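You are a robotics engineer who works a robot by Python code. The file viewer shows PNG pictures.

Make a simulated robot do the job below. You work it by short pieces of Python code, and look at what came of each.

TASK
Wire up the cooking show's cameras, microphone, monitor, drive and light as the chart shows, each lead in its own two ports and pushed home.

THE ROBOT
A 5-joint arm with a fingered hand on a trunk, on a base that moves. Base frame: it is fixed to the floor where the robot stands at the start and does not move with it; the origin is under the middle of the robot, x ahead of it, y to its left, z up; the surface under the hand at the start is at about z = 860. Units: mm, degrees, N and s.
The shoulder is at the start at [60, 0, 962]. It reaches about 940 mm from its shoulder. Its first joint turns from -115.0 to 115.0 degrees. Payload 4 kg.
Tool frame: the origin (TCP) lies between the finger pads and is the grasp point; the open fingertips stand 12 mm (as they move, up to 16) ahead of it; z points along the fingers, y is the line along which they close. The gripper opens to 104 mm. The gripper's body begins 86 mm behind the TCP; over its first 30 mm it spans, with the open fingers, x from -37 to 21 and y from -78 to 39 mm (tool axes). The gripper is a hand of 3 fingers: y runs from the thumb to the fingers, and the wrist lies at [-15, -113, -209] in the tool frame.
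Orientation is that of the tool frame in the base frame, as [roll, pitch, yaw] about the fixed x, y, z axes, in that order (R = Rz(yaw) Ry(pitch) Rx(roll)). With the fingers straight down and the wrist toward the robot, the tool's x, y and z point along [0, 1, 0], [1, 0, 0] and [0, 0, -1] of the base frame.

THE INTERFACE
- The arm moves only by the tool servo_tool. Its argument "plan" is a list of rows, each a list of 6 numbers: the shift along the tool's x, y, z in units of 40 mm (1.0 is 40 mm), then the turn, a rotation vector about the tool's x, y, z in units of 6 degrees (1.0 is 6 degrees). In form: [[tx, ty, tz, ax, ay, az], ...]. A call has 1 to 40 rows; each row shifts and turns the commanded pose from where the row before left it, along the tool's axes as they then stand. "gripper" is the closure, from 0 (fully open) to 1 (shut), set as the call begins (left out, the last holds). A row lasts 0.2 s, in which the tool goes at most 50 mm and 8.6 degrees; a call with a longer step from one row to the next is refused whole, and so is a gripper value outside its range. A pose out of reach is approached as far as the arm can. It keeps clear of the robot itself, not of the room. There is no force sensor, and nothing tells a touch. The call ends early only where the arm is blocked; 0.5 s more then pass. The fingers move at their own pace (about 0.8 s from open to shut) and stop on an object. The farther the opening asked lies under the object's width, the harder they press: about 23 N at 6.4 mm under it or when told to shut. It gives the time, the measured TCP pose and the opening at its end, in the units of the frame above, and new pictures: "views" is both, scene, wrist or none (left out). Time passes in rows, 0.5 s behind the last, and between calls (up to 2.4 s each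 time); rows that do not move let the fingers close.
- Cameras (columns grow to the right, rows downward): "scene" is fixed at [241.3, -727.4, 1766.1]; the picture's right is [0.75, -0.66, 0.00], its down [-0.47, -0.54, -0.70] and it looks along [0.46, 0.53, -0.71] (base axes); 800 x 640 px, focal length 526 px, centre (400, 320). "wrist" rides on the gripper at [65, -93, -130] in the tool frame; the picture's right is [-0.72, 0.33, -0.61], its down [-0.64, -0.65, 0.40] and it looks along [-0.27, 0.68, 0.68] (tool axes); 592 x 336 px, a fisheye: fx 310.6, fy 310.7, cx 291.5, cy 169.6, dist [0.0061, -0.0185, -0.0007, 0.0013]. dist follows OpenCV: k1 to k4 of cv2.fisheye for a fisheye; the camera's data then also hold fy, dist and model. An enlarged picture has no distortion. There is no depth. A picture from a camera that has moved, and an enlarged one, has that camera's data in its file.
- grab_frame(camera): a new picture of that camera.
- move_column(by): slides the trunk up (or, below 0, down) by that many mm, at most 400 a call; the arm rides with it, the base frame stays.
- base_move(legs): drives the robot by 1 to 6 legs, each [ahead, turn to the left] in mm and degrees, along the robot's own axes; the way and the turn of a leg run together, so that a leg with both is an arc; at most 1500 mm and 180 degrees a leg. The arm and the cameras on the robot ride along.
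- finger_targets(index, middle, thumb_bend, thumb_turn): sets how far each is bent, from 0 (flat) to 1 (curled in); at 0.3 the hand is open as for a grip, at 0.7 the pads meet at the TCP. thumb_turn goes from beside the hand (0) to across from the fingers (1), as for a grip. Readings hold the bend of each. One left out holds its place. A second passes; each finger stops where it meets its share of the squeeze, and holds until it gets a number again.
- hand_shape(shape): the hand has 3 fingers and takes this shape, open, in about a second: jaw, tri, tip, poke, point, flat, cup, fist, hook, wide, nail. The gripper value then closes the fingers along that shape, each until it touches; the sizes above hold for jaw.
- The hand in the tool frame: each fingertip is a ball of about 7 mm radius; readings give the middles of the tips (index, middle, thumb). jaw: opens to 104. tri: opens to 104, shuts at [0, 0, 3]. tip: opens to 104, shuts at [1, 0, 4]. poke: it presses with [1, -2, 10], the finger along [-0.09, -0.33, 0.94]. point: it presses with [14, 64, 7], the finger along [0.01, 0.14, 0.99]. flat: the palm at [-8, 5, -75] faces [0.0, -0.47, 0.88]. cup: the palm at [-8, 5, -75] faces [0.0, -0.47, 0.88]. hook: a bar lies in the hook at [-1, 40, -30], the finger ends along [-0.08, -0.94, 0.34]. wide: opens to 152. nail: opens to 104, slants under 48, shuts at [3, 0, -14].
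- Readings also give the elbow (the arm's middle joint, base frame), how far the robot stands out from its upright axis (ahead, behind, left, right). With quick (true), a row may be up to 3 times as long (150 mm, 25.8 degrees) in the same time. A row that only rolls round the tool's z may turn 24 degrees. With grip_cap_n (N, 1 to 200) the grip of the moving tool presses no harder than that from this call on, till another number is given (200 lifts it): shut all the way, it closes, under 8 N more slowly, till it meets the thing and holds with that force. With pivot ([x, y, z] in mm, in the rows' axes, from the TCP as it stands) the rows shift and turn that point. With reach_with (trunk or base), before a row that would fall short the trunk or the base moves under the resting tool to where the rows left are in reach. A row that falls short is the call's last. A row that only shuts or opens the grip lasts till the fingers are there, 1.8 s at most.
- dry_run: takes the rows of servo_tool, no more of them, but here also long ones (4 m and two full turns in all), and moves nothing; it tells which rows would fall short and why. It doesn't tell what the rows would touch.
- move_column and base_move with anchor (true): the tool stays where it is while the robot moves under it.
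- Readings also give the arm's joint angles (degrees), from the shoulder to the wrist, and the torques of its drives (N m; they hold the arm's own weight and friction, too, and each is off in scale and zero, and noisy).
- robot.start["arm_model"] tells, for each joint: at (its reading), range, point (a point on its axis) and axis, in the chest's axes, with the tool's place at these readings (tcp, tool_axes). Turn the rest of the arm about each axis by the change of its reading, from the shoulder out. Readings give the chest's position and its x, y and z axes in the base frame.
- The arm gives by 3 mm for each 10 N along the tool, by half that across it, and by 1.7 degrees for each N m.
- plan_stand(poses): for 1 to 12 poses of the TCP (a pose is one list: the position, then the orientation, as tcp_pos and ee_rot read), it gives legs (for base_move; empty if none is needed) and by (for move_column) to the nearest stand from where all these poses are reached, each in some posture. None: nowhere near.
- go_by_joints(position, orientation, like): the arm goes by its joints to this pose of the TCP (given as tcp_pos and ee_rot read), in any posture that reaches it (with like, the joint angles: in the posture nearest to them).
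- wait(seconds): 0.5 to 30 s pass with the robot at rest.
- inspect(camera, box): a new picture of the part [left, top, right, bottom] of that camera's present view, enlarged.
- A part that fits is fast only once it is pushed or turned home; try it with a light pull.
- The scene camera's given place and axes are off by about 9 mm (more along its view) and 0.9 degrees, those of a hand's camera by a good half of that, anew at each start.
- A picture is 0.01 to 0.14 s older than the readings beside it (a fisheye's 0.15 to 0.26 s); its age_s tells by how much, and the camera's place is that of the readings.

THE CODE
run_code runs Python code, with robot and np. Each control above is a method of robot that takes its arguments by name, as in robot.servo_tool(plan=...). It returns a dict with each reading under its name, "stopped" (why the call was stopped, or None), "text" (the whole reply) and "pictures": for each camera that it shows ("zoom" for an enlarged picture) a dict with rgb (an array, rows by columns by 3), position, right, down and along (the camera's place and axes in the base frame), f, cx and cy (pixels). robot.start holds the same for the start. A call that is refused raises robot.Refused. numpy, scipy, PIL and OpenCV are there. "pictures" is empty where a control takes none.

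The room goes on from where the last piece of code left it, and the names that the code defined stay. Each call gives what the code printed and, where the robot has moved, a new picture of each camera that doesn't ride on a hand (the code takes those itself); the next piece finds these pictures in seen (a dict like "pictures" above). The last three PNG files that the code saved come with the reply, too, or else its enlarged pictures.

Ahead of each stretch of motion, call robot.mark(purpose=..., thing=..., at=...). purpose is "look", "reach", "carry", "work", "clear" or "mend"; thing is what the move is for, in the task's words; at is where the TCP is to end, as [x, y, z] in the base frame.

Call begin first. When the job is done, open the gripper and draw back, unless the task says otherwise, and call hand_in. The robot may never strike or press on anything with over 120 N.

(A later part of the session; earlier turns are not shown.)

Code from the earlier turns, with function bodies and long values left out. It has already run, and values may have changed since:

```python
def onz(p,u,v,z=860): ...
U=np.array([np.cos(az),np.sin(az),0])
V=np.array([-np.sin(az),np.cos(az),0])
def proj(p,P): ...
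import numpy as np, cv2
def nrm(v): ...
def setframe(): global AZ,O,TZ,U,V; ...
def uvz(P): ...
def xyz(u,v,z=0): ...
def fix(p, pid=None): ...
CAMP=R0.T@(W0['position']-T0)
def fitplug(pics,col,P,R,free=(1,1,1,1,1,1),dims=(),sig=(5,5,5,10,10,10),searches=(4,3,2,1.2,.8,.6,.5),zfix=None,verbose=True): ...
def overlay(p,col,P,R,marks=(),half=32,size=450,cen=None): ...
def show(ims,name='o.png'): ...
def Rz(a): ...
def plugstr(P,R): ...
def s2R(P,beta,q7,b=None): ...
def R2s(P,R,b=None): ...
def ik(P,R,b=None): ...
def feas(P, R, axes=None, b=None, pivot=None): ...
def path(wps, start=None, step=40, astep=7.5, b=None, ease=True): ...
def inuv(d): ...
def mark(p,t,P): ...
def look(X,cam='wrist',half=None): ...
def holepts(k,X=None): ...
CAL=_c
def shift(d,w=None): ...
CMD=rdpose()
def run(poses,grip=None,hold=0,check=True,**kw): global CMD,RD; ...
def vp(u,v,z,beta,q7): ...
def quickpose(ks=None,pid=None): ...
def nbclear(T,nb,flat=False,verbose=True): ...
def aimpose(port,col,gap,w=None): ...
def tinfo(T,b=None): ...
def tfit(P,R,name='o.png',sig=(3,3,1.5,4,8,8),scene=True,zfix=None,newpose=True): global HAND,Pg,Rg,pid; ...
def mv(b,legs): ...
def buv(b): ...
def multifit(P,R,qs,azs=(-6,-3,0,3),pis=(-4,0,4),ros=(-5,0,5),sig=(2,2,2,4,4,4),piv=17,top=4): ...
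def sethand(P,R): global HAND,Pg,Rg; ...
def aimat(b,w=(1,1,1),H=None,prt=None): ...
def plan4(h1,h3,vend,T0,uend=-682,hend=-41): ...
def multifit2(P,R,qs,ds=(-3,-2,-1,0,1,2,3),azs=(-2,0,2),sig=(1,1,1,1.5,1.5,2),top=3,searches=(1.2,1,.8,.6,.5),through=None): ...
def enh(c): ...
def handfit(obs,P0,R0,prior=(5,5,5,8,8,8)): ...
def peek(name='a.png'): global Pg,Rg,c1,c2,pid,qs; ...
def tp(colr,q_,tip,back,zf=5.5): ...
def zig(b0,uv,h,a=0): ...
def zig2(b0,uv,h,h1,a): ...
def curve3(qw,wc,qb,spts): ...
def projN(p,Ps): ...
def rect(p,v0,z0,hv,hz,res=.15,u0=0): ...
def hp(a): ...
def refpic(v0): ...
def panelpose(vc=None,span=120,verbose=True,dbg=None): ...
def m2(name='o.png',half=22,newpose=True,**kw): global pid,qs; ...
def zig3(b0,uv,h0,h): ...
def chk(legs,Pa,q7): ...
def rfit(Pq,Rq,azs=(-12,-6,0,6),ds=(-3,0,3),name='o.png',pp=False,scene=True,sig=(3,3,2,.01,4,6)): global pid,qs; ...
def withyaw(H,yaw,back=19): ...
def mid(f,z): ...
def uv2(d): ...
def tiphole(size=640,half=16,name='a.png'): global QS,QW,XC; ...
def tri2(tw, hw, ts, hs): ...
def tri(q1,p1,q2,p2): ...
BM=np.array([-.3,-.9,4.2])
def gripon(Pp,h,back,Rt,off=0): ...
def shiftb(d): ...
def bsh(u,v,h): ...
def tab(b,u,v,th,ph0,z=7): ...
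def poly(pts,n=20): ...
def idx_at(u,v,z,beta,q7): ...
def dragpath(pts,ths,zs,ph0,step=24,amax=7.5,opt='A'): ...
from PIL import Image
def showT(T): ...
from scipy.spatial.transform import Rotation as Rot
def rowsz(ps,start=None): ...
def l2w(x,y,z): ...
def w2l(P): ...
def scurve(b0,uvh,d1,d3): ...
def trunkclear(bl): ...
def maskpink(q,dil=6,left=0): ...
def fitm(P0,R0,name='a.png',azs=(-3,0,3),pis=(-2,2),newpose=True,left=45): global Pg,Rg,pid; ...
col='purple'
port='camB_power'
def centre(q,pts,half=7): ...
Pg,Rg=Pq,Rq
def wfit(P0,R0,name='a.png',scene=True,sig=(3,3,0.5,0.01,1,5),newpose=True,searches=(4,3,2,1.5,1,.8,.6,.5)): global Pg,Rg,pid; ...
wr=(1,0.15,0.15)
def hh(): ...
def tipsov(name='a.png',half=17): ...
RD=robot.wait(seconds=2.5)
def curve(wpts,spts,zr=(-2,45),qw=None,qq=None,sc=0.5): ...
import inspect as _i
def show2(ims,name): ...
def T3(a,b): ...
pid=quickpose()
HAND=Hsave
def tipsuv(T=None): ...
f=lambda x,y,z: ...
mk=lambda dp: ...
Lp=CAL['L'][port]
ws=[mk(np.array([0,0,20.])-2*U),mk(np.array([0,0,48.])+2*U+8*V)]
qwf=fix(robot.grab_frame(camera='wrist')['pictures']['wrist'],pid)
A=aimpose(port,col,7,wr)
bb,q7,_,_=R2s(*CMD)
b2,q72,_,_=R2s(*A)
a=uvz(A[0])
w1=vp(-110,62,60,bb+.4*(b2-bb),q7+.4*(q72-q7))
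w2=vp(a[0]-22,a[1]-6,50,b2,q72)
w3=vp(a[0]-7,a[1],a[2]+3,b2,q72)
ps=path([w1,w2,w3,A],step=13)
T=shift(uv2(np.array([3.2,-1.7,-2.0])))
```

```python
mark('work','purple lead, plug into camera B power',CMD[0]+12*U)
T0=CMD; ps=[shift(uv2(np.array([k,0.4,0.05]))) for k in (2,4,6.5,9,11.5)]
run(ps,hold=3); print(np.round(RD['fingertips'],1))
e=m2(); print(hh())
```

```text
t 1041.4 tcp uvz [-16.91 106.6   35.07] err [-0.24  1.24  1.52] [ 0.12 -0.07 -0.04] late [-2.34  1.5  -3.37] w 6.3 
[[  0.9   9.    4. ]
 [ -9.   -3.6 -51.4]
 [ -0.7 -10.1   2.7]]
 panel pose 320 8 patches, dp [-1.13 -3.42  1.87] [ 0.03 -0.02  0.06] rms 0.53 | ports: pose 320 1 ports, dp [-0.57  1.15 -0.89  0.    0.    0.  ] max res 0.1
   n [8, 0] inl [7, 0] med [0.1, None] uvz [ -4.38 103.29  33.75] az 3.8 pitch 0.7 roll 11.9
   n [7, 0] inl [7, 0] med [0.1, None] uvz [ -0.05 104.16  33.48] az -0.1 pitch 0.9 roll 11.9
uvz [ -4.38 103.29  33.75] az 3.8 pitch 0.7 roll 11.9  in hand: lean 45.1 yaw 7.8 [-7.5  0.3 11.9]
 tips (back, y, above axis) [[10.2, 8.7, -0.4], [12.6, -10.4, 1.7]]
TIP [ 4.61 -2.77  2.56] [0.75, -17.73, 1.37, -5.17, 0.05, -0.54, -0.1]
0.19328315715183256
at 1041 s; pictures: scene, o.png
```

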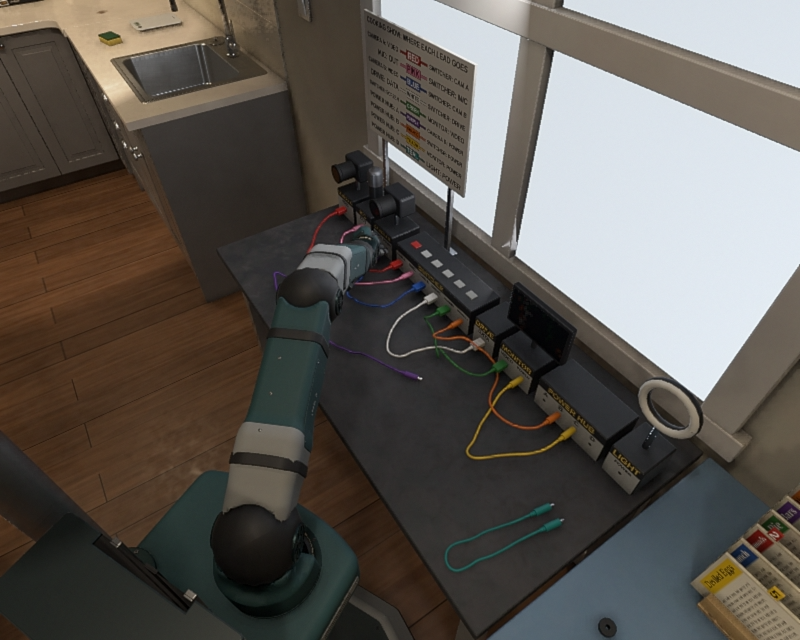

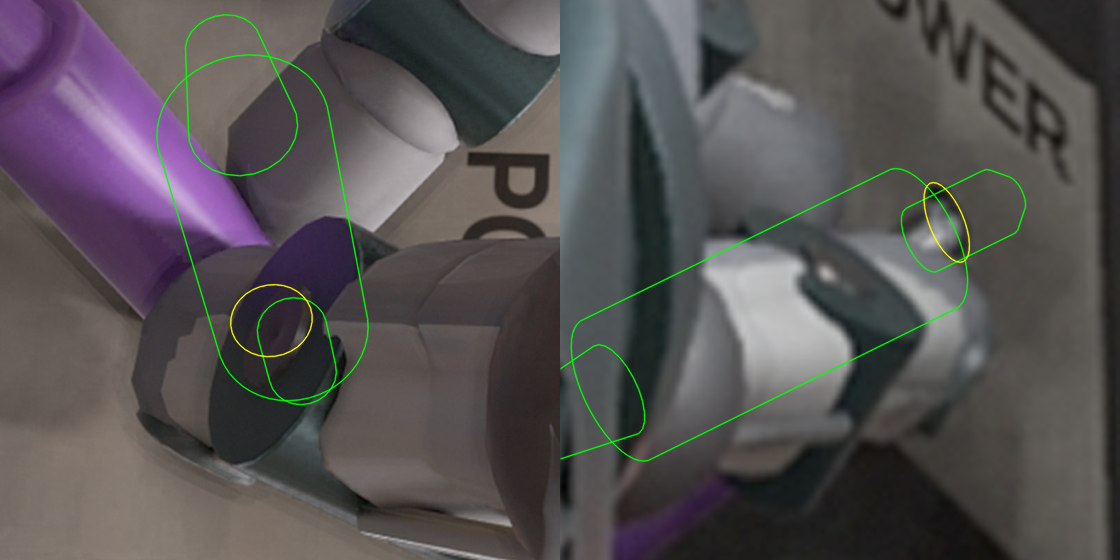

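```python
pid=quickpose()
qwf=fix(robot.grab_frame(camera='wrist')['pictures']['wrist'],pid)
Image.fromarray(qwf['rgb']).resize((1184,672),Image.LANCZOS).save('b.png')
qz=fix(look(Lp-22*U-[0,0,6],'wrist',half=55),pid); qs=fix(look(Lp-22*U-[0,0,6],'scene',half=16))
Image.fromarray(qz['rgb']).resize((888,888),Image.LANCZOS).save('c.png'); Image.fromarray(qs['rgb']).save('a.png'); print(tipsuv())
```

```text
pose 321 0 ports, dp [0. 0. 0. 0. 0. 0.] max res 0.0
[array([-11.8, 114.5,  37. ]), array([-12.9,  95.4,  34.8])]
at 1041 s; pictures: b.png, c.png, a.png
```

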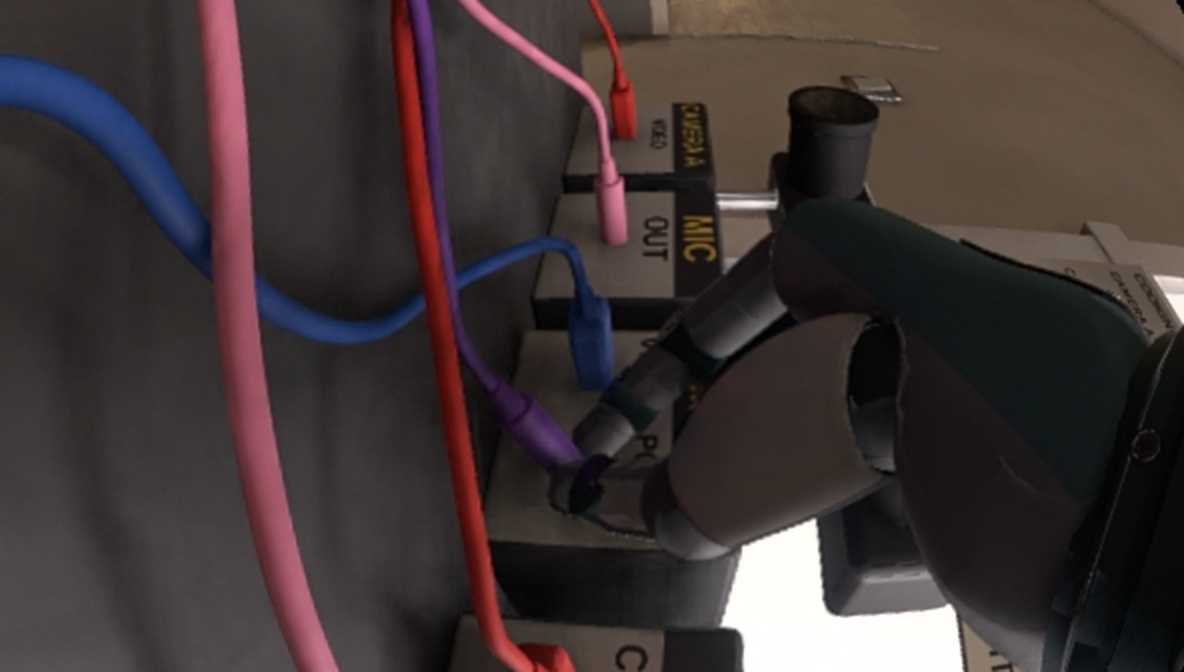

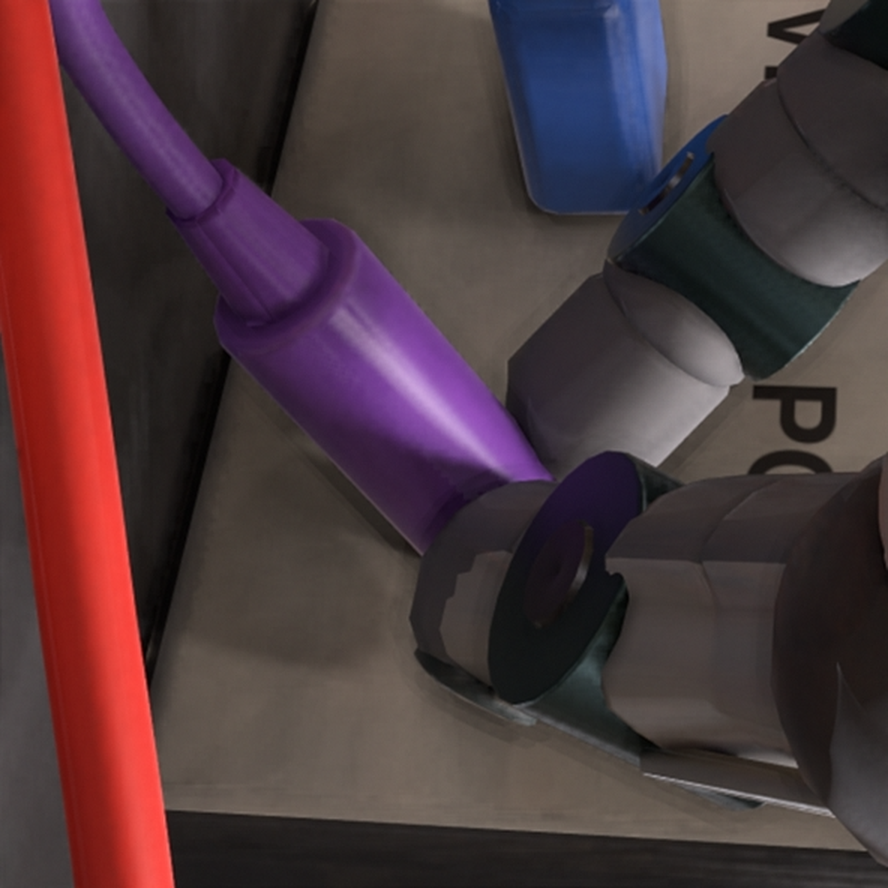

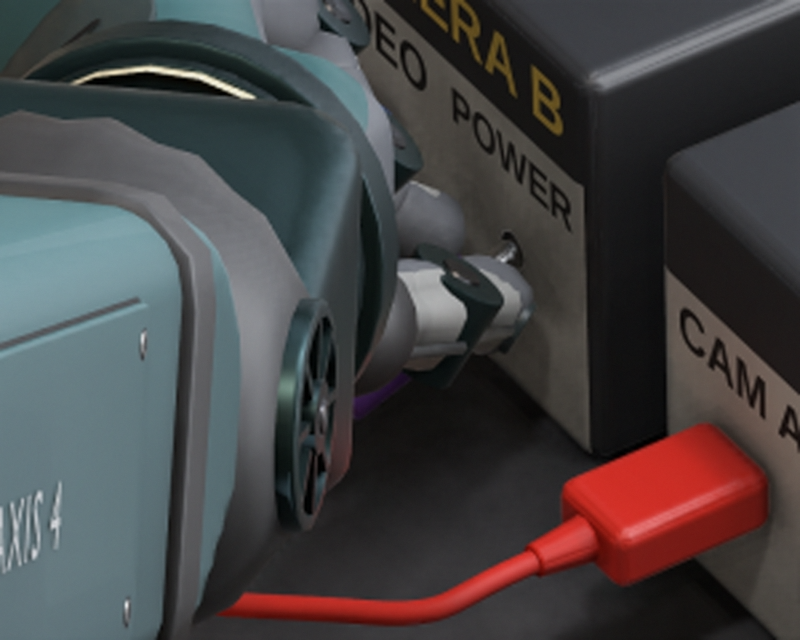

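```python
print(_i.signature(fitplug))
pid=panelpose()
qz=fix(look(Lp-22*U-[0,0,8],'wrist',half=55),pid); qs=fix(look(Lp-22*U-[0,0,6],'scene',half=16))
best=[]
for az in (-12,-4,4):
  for pt in (20,28,36):
    R0=Rz(AZ+az)@Rot.from_euler('y',-pt,degrees=True).as_matrix(); P0=Lp+0.5*U-9*R0[:,0]
    try:
        P,R=fitplug([qz],col,P0,R0,sig=(1.5,1.5,1.5,0.01,8,8),searches=(5,4,3,2,1.5,1,.8,.6,.5),verbose=False)[:2]
        print(az,pt,plugstr(P,R),'tip',inuv(P+9*R[:,0]-Lp).round(1)); best.append((P,R))
    except Exception as ex: print(ex)
P,R=best[4]
show([overlay(q_,col,P,R,half=32,size=560,marks=[holepts(port)]) for q_ in (qz,qs)],'a.png')
```

```text
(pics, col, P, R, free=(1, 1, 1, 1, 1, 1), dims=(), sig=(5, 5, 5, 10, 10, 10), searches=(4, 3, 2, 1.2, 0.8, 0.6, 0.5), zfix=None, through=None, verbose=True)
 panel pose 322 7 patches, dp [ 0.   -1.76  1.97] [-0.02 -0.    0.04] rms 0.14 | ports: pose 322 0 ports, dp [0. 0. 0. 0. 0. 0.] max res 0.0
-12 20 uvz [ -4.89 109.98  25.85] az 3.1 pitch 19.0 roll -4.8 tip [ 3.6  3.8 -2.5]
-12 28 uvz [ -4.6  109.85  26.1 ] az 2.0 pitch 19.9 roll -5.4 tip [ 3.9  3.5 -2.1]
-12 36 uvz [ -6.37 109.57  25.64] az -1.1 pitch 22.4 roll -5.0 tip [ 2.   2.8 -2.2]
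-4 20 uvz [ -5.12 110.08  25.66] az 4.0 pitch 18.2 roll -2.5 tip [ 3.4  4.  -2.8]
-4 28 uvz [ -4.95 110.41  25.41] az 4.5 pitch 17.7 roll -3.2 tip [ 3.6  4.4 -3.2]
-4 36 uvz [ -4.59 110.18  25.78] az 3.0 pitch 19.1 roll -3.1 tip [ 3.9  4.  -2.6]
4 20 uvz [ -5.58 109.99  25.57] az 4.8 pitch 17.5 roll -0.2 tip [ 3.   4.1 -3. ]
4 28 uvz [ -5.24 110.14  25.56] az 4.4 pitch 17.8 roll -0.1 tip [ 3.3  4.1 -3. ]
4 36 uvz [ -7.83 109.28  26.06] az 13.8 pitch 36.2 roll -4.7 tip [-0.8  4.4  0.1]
at 1041 s; pictures: a.png
```

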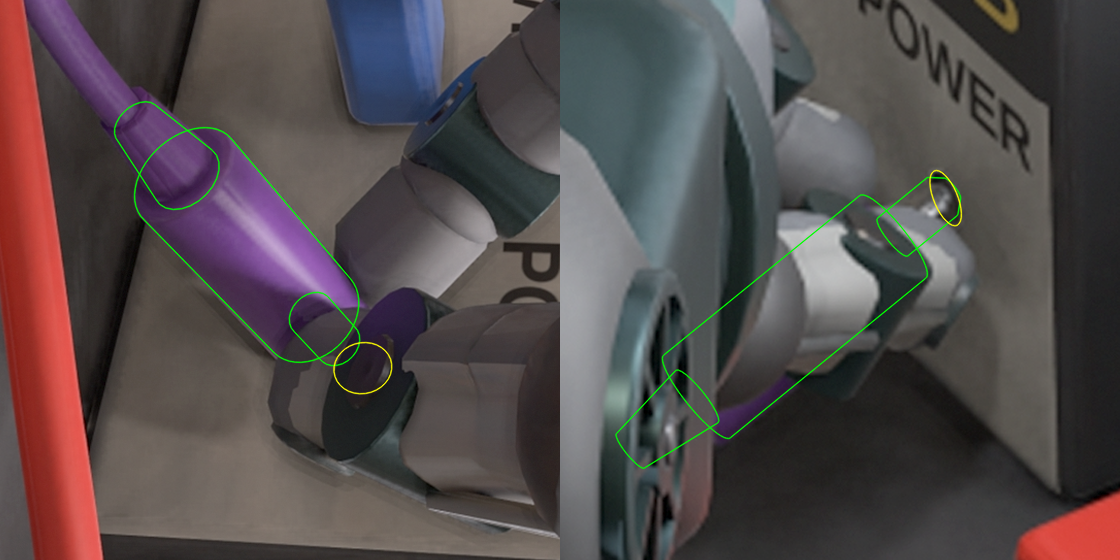

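```python
import itertools
res=[]
for az in (-15,-5,5):
  for pt in (25,33):
    R0=Rz(AZ+az)@Rot.from_euler('y',-pt,degrees=True).as_matrix()
    for it in range(4):
        P0=Lp+0.6*U+[0,0,-.3]-9*R0[:,0]
        P,R0=fitplug([qz],col,P0,R0,sig=(.15,.15,.15,0.01,8,8),searches=(5,4,3,2,1.5,1,.8,.6,.5),verbose=False)[:2]
    print(az,pt,plugstr(P,R0),'tip',inuv(P+9*R0[:,0]-Lp).round(1)); res.append((P,R0))
P,R=res[3]
show([overlay(q_,col,P,R,half=32,size=560,marks=[holepts(port)]) for q_ in (qz,qs)],'a.png')
print(uvz(P-15*R[:,0]),uvz(P-29.6*R[:,0]))
```

```text
-15 25 uvz [ -8.03 108.59  32.78] az -9.0 pitch -9.5 roll -1.6 tip [0.7 0.6 0. ]
-15 33 uvz [ -7.98 105.71  28.23] az -2.0 pitch 22.3 roll -5.8 tip [ 0.3 -1.2  0.4]
-5 25 uvz [ -7.22 109.38  25.62] az 12.9 pitch 21.2 roll -7.0 tip [ 1.   4.6 -2.4]
-5 33 uvz [ -4.51 101.97  25.25] az 42.5 pitch 39.7 roll -20.0 tip [ 0.6 -0.  -0.3]
5 25 uvz [ -6.19 101.43  28.21] az 37.6 pitch 18.0 roll -10.1 tip [ 0.6 -0.  -0.3]
5 33 uvz [ -4.31 101.54  25.44] az 46.1 pitch 38.1 roll -18.2 tip [ 0.6 -0.  -0.3]
[-13.02  94.18  15.66] [-21.31  86.59   6.34]
at 1041 s; pictures: a.png
```

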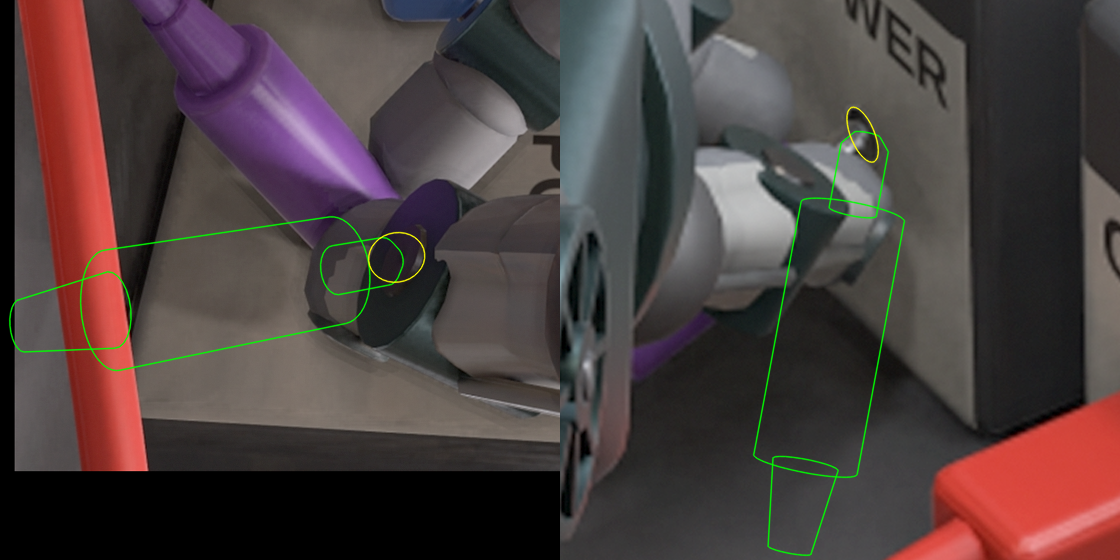

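```python
Image.fromarray(qz['rgb']).resize((888,888),Image.LANCZOS).save('c.png'); Image.fromarray(qs['rgb']).save('a.png'); print(proj(qz,Lp)[:2]*np.array(1.5), proj(qs,Lp))
```

```text
[572.45 567.28] [513.05 249.88]
at 1041 s; pictures: c.png, a.png
```

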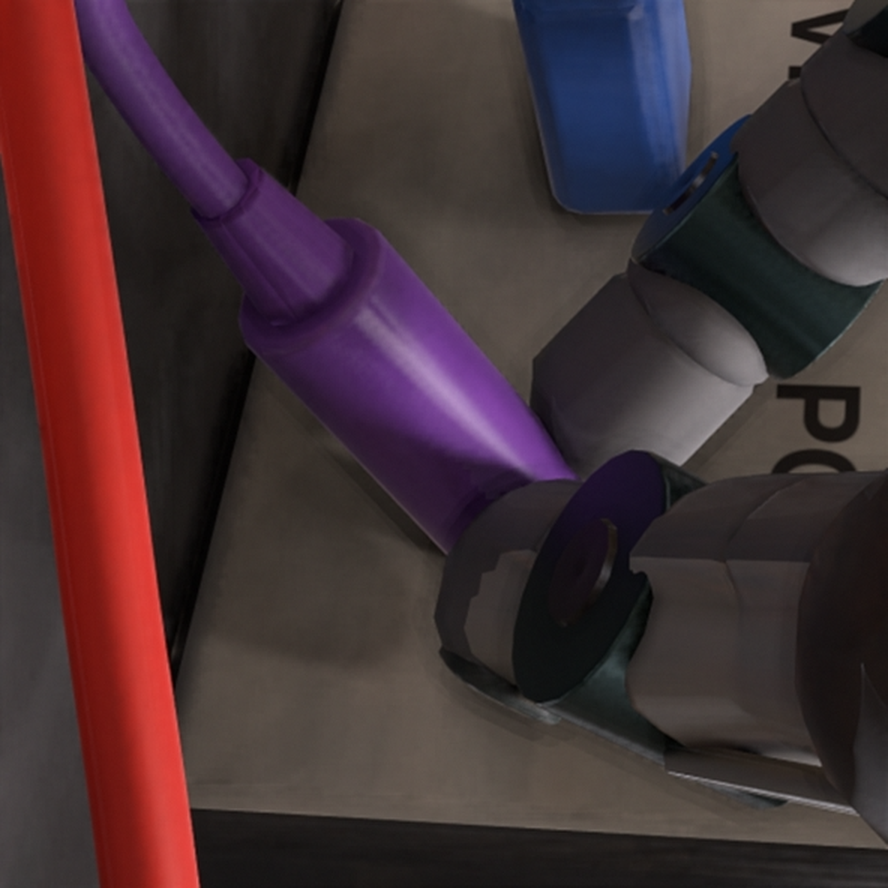

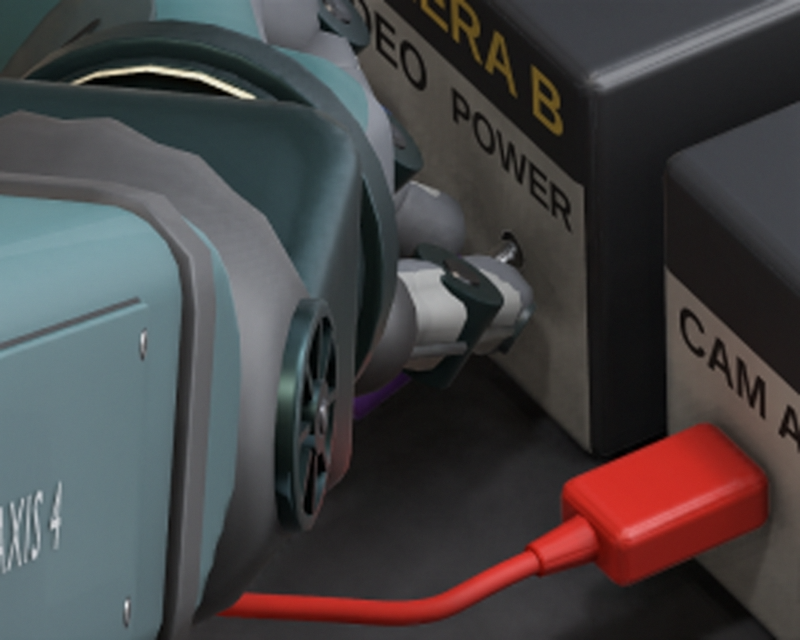

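```python
def ray(q,x,y):
    a=onz(q,x,y,TZ); d=a-np.array(q['position']); return np.array(q['position']),d/np.linalg.norm(d)
o,dv=ray(qz,227/1.5,190/1.5); o2,dv2=ray(qz,311/1.5,283/1.5)
for t in np.arange(140,185,3):
    X=o+t*dv; 
    # rear centre 11 mm from the boot end
    ts=np.arange(t,t+14,.1); Y=o2+ts[:,None]*dv2; dd=np.linalg.norm(Y-X,axis=1)
    print(t,uvz(X).round(1),np.round(proj(qs,X)[:2]),'dist hole %.1f'%np.linalg.norm(X-Lp))
print(globals().get('BOOT'))
```

```text
Traceback (most recent call last):
  File "code5", line 9, in onz
    o,d=ray(p,u,v); return o+d*(z-o[2])/d[2]
        ~~~^^^^^^^
  File "code565", line 2, in ray
    a=onz(q,x,y,TZ); d=a-np.array(q['position']); return np.array(q['position']),d/np.linalg.norm(d)
  File "code5", line 9, in onz
    o,d=ray(p,u,v); return o+d*(z-o[2])/d[2]
        ~~~^^^^^^^
  File "code565", line 2, in ray
    a=onz(q,x,y,TZ); d=a-np.array(q['position']); return np.array(q['position']),d/np.linalg.norm(d)
RecursionError: maximum recursion depth exceeded
at 1041 s; pictures: none, as the robot has not moved
```

```python
import linecache
hits=[k for k in list(linecache.cache) if k.startswith('code') and any(l.startswith('def ray(') for l in linecache.cache[k][2])]
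print(hits)
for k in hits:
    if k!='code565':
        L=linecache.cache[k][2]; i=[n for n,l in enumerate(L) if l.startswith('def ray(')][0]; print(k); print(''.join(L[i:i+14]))
def src(name):
    out=None
    for k in sorted([k for k in linecache.cache if k.startswith('code')],key=lambda s:int(s[4:])):
        L=linecache.cache[k][2]
        for n,l in enumerate(L):
            if l.startswith('def %s('%name):
                m=n+1
                while m<len(L) and (L[m].startswith(' ') or not L[m].strip()): m+=1
                out=k+'\n'+''.join(L[n:m])
    return out
for n in ('run','shift','feas','hh','sethand'): print(src(n))
```

```text
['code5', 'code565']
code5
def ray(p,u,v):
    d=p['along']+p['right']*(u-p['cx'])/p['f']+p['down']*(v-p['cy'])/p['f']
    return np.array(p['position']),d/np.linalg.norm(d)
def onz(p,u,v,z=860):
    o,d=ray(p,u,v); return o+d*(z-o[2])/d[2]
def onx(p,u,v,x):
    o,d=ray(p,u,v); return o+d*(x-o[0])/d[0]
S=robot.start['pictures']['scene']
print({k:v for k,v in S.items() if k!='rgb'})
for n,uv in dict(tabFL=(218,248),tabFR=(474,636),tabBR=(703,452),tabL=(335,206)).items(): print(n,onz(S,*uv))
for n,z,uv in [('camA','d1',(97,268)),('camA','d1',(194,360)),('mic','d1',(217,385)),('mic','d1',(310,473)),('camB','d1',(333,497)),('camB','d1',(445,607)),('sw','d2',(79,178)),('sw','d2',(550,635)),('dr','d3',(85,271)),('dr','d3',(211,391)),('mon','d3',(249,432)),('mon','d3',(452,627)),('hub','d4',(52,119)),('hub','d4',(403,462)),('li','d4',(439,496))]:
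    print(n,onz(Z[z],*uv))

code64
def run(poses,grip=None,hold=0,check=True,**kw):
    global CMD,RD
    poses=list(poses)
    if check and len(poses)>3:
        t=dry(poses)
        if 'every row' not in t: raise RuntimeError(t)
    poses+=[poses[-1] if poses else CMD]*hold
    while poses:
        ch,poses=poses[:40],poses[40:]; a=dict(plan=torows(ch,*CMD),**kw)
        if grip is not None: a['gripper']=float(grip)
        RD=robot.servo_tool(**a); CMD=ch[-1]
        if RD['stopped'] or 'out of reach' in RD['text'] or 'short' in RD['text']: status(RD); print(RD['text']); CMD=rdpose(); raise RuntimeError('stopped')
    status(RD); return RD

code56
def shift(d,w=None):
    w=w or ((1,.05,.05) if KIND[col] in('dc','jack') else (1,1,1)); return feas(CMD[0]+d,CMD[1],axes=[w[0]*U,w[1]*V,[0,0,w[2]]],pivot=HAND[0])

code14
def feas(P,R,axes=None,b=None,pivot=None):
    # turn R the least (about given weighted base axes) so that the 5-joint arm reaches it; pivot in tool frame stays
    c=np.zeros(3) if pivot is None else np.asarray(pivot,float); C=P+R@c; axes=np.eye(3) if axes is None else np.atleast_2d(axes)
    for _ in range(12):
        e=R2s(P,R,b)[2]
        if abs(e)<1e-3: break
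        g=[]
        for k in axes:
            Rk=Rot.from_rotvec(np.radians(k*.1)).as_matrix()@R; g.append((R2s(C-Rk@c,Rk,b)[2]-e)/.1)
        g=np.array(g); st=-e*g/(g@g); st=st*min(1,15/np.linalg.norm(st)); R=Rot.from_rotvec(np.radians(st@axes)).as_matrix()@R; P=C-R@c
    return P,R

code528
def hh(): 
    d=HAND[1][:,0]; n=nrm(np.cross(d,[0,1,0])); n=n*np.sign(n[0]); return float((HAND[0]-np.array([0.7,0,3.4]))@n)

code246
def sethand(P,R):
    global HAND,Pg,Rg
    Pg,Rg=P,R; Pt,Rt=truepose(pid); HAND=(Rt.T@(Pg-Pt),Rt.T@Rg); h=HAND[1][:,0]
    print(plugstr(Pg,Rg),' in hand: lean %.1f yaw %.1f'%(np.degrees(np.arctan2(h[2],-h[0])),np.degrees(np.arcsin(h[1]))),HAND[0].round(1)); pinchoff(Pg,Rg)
at 1041 s; pictures: none, as the robot has not moved
```

```python
allsrc=[(k,l) for k in linecache.cache if k.startswith('code') and k!='code565' for l in linecache.cache[k][2] if ('def ray' in l or l.startswith('ray=') or ' ray=' in l)]
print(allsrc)
def ray(p,u,v):
    d=p['along']+p['right']*(u-p['cx'])/p['f']+p['down']*(v-p['cy'])/p['f']
    return np.array(p['position']),d/np.linalg.norm(d)
print(src('proj')); print(src('status')); print(src('fix')); print(src('tri'))
o,dv=ray(qz,227/1.5,190/1.5)
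for t in np.arange(140,185,3):
    X=o+t*dv; print(t,uvz(X).round(1),np.round(proj(qs,X)[:2]),'dist hole %.1f'%np.linalg.norm(X-Lp))
```

```text
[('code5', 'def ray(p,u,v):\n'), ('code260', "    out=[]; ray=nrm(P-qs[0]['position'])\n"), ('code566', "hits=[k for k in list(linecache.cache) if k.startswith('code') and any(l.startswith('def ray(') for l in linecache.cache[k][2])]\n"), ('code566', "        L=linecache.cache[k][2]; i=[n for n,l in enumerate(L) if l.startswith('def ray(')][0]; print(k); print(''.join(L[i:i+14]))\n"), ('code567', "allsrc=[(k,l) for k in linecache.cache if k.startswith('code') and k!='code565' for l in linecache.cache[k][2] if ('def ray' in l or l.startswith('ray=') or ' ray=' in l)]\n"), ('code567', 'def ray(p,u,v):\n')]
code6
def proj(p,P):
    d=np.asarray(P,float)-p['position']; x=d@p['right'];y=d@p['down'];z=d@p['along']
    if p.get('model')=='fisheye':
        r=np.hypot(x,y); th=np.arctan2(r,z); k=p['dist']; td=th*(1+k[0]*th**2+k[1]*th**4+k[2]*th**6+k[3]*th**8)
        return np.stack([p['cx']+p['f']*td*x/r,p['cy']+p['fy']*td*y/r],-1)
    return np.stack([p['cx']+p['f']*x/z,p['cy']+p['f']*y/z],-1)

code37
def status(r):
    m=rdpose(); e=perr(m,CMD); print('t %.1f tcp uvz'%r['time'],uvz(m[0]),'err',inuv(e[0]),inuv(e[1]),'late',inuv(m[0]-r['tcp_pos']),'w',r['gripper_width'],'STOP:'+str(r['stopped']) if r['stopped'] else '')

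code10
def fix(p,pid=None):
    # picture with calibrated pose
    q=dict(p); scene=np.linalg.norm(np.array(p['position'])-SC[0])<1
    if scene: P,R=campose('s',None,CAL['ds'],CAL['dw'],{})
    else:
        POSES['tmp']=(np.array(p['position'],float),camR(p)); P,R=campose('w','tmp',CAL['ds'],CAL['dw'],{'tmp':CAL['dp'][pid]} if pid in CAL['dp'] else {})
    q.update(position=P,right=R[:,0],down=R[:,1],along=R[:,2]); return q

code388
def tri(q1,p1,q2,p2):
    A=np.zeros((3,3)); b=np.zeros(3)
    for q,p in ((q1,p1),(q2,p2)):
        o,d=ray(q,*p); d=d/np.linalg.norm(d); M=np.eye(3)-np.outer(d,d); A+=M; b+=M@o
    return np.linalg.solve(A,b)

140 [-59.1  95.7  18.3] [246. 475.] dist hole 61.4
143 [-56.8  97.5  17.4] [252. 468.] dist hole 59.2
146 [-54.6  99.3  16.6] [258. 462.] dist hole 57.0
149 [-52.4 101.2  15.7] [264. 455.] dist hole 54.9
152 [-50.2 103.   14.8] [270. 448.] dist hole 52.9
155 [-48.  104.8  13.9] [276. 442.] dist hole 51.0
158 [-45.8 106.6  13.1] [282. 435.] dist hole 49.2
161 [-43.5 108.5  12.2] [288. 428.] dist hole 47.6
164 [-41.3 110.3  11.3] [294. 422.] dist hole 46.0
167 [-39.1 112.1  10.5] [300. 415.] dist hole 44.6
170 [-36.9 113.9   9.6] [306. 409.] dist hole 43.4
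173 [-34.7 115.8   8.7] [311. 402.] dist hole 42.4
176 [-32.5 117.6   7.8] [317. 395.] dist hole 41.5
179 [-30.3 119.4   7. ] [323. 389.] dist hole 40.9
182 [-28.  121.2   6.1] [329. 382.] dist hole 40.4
at 1041 s; pictures: none, as the robot has not moved
```

```python
Rn=Rz(AZ-1.5)@Rot.from_euler('y',-22.6,degrees=True).as_matrix(); Pn=Lp+0.5*U+[0,0,-.1]-9*Rn[:,0]; hn=Rn[:,0]
show([overlay(q_,col,Pn,Rn,half=32,size=560,marks=[holepts(port)]) for q_ in (qz,qs)],'a.png')
print(R2s(*CMD)[:2],src('pinchoff'))
for bb in (58,62,66,70):
  for q7 in (-56,-62,-68,-74):
    C=Pn-15*hn; P=C.copy()
    for _ in range(4): R=s2R(P,bb,q7); P=C-R@BM
    h=R.T@hn; HAND=(R.T@(Pn-P),R.T@Rn)
    import io,contextlib
    with contextlib.redirect_stdout(io.StringIO()): A=aimpose(port,col,-7,wr)
    k=ik(*A)
    print(bb,q7,'rel lean %.0f yaw %.0f'%(np.degrees(np.arctan2(h[2],-h[0])),np.degrees(np.arcsin(h[1]))),'cam',uvz(P+R@CAMP).round(),'yz %.2f'%R[2,1],'| insert D %d beta %.0f q7 %.0f'%(k['D'],k['beta'],k['q'][4]),k['ok'])
```

```text
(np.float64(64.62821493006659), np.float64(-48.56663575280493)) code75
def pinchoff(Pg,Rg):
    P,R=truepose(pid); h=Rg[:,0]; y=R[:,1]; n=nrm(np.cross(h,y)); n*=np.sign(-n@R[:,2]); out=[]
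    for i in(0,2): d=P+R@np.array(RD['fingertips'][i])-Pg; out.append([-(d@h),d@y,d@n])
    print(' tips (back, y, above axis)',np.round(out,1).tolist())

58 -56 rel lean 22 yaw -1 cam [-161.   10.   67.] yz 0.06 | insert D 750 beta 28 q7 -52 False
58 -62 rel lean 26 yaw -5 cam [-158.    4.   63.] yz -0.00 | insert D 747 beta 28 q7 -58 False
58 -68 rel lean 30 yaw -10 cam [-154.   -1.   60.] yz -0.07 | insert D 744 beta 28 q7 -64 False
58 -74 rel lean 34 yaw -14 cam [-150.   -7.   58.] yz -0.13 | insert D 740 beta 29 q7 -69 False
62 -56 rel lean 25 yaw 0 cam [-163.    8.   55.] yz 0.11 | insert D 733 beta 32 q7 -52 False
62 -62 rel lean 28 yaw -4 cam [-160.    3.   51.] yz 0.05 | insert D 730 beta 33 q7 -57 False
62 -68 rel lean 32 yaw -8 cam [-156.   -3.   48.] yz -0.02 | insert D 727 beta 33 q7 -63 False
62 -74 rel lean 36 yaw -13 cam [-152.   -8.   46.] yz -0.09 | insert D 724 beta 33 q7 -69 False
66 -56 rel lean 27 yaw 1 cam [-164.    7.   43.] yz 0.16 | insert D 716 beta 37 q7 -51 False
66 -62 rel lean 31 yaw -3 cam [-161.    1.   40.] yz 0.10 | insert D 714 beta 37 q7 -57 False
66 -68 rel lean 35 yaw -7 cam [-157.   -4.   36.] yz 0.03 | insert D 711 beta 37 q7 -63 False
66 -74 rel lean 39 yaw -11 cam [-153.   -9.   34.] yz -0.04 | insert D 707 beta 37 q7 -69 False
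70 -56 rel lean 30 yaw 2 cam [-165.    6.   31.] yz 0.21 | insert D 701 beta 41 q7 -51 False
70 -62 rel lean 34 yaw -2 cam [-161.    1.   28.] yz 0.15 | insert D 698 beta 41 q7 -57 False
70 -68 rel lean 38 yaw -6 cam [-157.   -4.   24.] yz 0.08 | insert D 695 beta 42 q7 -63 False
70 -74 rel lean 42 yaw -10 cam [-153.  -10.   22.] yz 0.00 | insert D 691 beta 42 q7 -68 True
at 1041 s; pictures: a.png
```

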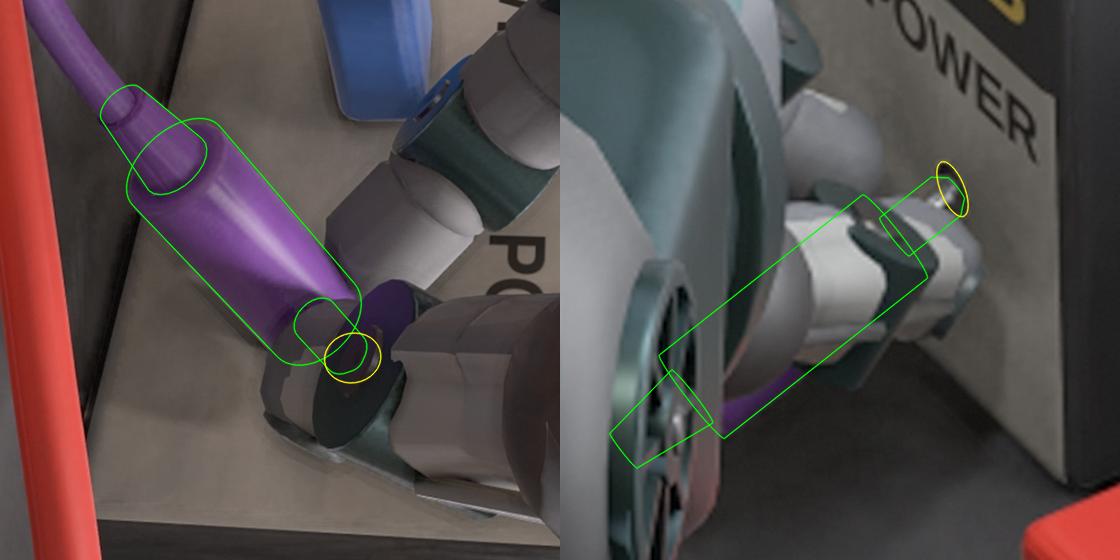

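```python
mark('mend','purple lead, plug tipped at camera B power',Pn-15*hn)
run([shift(-1.0*U)],grip=.78,hold=2)
pid=panelpose()
qz=fix(look(Lp-22*U-[0,0,10],'wrist',half=58),pid); qs=fix(look(Lp-22*U-[0,0,8],'scene',half=16))
show([overlay(q_,col,Pn,Rn,half=36,size=600,marks=[holepts(port)]) for q_ in (qz,qs)],'a.png')
```

```text
t 1042.5 tcp uvz [-16.78 105.5   34.83] err [0.88 0.15 1.28] [ 0.   -0.16  0.03] late [-0.2  0.5 -0.4] w 23.1 
 panel pose 323 7 patches, dp [ 0.66 -0.39  0.42] [-0.01 -0.   -0.01] rms 0.04 | ports: pose 323 0 ports, dp [0. 0. 0. 0. 0. 0.] max res 0.0
at 1042 s; pictures: scene, a.png
```

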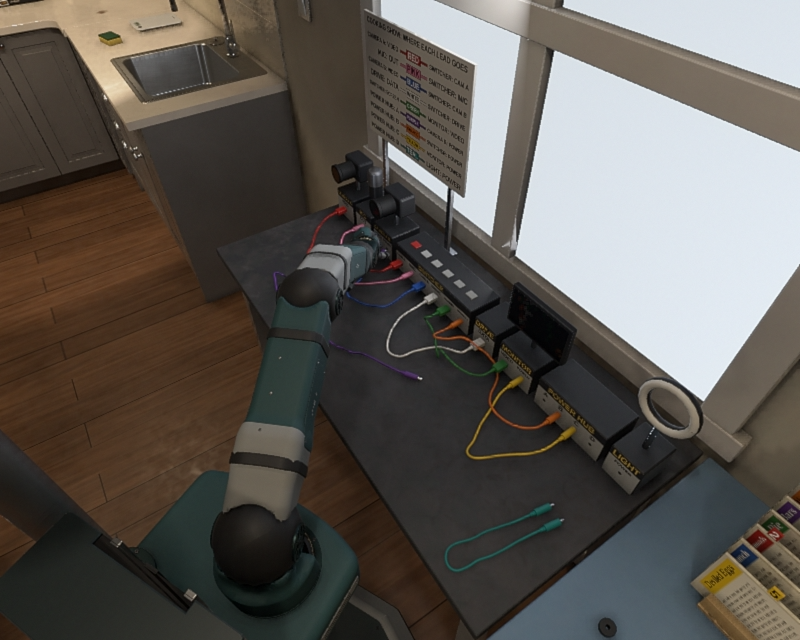

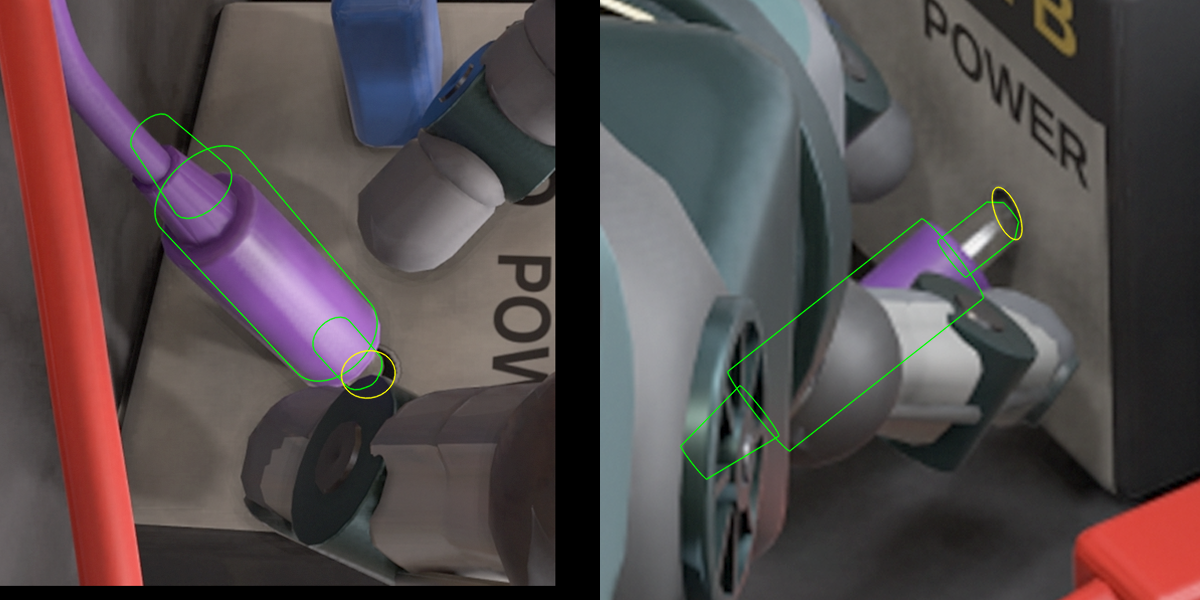

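```python
R0=Rz(AZ+5)@Rot.from_euler('y',-22,degrees=True).as_matrix(); P0=Lp+0.5*U+[0,0,-.4]-9*R0[:,0]
Pn,Rn=fitplug([qz,qs],col,P0,R0,sig=(1.5,1.5,1.5,0.01,5,6),searches=(5,4,3,2,1.5,1,.8,.6,.5))[:2]; hn=Rn[:,0]
print(plugstr(Pn,Rn),'tip',inuv(Pn+9*hn-Lp))
q3=fix(look(Lp,'wrist',half=14),pid)
im=Image.fromarray(q3['rgb']).convert('RGB')
from PIL import ImageDraw
dr=ImageDraw.Draw(im); pts=[tuple(proj(q3,p)) for p in holepts(port)]; dr.line(pts+[pts[0]],fill=(255,255,0))
a=np.array(im).astype(float); a=np.clip(a*1.6,0,255).astype(np.uint8)
show2([overlay(qz,col,Pn,Rn,half=36,size=592,marks=[holepts(port)]),a,overlay(qs,col,Pn,Rn,half=16,size=592,marks=[holepts(port)])],'a.png')
```

```text
fit purple n [83, 22] inl [52, 11] med [0.08, 0.32] d [0.6  0.13 0.89 0.   2.65 1.44] sd [0.16 0.15 0.14 0.38 0.43]
uvz [ -7.41 106.47  27.92] az 6.5 pitch 19.3 roll -0.5 tip [ 1.04  0.79 -0.39]
at 1042 s; pictures: a.png
```

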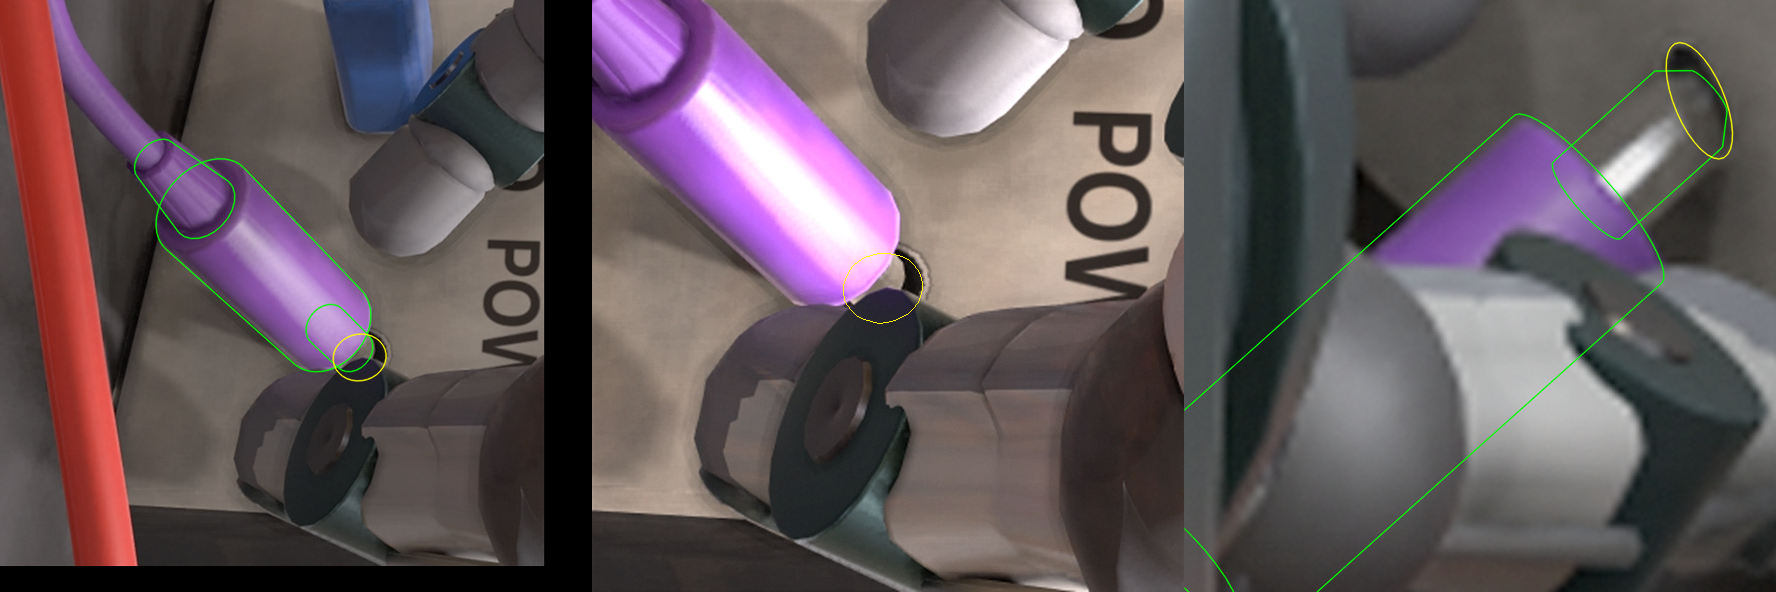

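```python
def poseat(C,bb,q7):
    P=C.copy()
    for _ in range(5): R=s2R(P,bb,q7); P=C-R@BM
    return P,R
n=nrm(np.cross(hn,V)); n*=np.sign(n[2])
G=poseat(Pn-16*hn-0.5*n,66,-68); showT(G); print(nbclear(G,'camB_video',flat=True))
ps=path([feas(.5*(CMD[0]+G[0])-3*U+[0,0,1],s2R(.5*(CMD[0]+G[0]),65.3,-58)),G],step=6,astep=5); print(rowsz(ps))
run(ps,hold=3)
pid=panelpose()
qz=fix(look(Lp-22*U-[0,0,8],'wrist',half=58),pid); qs=fix(look(Lp-16*U-[0,0,6],'scene',half=16))
P,R=fitplug([qz,qs],col,Pn,Rn,sig=(1,1,1,0.01,3,4),searches=(3,2,1.5,1,.8,.6,.5))[:2]; sethand(P,R); print('tip',inuv(P+9*R[:,0]-Lp),hh())
show([overlay(q_,col,P,R,half=30,size=600,marks=[holepts(port)]) for q_ in (qz,qs)],'a.png')
```

```text
tcp [-26. 105.  24.] D 622 ok True q [-22.  63.  66. -15. -68.] beta 66 cam [-158.   -6.   37.] z [ 0.84  0.12 -0.53] y [-0.12  0.99  0.03] x [-0.53 -0.04 -0.85]
{'body': (np.float64(10.0), 'idx2'), 'boot': (np.float64(11.2), 'idx2'), 'cord': (np.float64(7.4), 'idx3'), 'table': (np.float64(13.2), 'th1')}
(array([2.1, 4.2, 4.2, 4.2, 4.2, 1.3]), array([1.7, 3.4, 2.9, 2.4, 2.4, 0.7]))
t 1044.3 tcp uvz [-26.23 104.21  25.77] err [-0.2  -0.92  1.62] [ 0.   -0.17  0.12] late [-0.54 -0.23 -0.16] w 23.7 
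 panel pose 324 1 patches, dp [ 0.43 -0.47 -0.14] [ 0.  0. -0.] rms 0.01 | ports: pose 324 0 ports, dp [0. 0. 0. 0. 0. 0.] max res 0.0
 fit purple n [34, 60] inl [32, 60] med [0.03, 0.07] d [-0.38 -1.01  0.9   0.   -0.41 -0.28] sd [0.1  0.1  0.08 0.53 0.68]
uvz [ -7.97 105.32  28.76] az 6.2 pitch 19.8 roll -0.4  in hand: lean 38.3 yaw -0.4 [-12.2  -1.1  13.9]
 tips (back, y, above axis) [[15.6, 19.7, 0.3], [16.1, -18.9, 1.0]]
tip [ 0.45 -0.41  0.5 ] 0.23699608743329284
at 1044 s; pictures: scene, a.png
```

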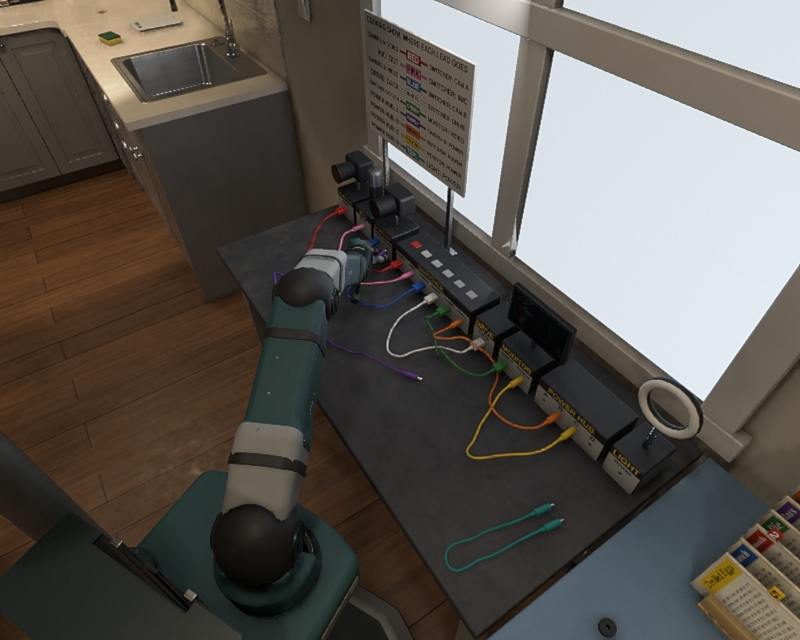

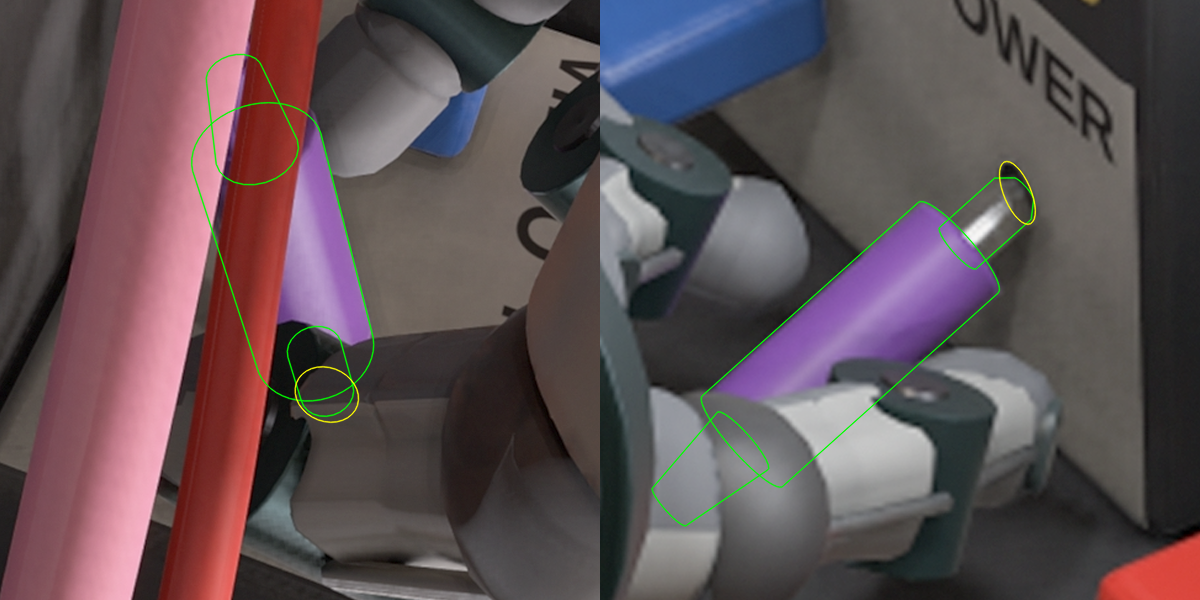

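```python
T=feas(CMD[0]+np.array([0,0,-1.7])+0.5*U+1.0*V,CMD[1],pivot=BM)
run([T],hold=1)
run([T],grip=1.0,hold=4,grip_cap_n=9); print(np.round(RD['fingertips'],1))
pid=panelpose()
qz=fix(look(Lp-22*U-[0,0,8],'wrist',half=58),pid); qs=fix(look(Lp-16*U-[0,0,6],'scene',half=16))
P,R=fitplug([qz,qs],col,Pg,Rg,sig=(1,1,1,0.01,3,4),searches=(3,2,1.5,1,.8,.6,.5))[:2]; sethand(P,R); print('tip',inuv(P+9*R[:,0]-Lp),hh())
show([overlay(q_,col,P,R,half=30,size=600,marks=[holepts(port)]) for q_ in (qz,qs)],'a.png')
```

```text
t 1045.0 tcp uvz [-25.17 106.08  23.93] err [ 0.37 -0.05  1.48] [ 0.07 -0.13  0.01] late [-0.53  3.3  -0.51] w 23.7 
t 1047.1 tcp uvz [-25.17 106.1   24.18] err [ 0.36 -0.04  1.73] [ 0.09 -0.14  0.02] late [-0.52  3.21 -0.55] w 10.5 
[[  0.6   9.9   2.4]
 [ -9.5  -2.7 -57.2]
 [ -0.1 -11.4   2.4]]
 panel pose 325 1 patches, dp [ 0.98 -2.32 -0.21] [ 0.01  0.   -0.  ] rms 0.02 | ports: pose 325 0 ports, dp [0. 0. 0. 0. 0. 0.] max res 0.0
 fit purple n [19, 53] inl [18, 48] med [0.04, 0.04] d [-1.53 -1.62  2.65  0.    0.88 -0.66] sd [0.1  0.16 0.17 1.04 1.  ]
uvz [-10.03 103.31  30.53] az 5.5 pitch 18.9 roll -0.2  in hand: lean 39.1 yaw -1.0 [-13.3  -4.4   9. ]
 tips (back, y, above axis) [[15.2, 14.3, -3.6], [14.3, -7.0, -3.2]]
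tip [-1.55 -2.51  2.15] -4.453715041696558
at 1047 s; pictures: scene, a.png
```

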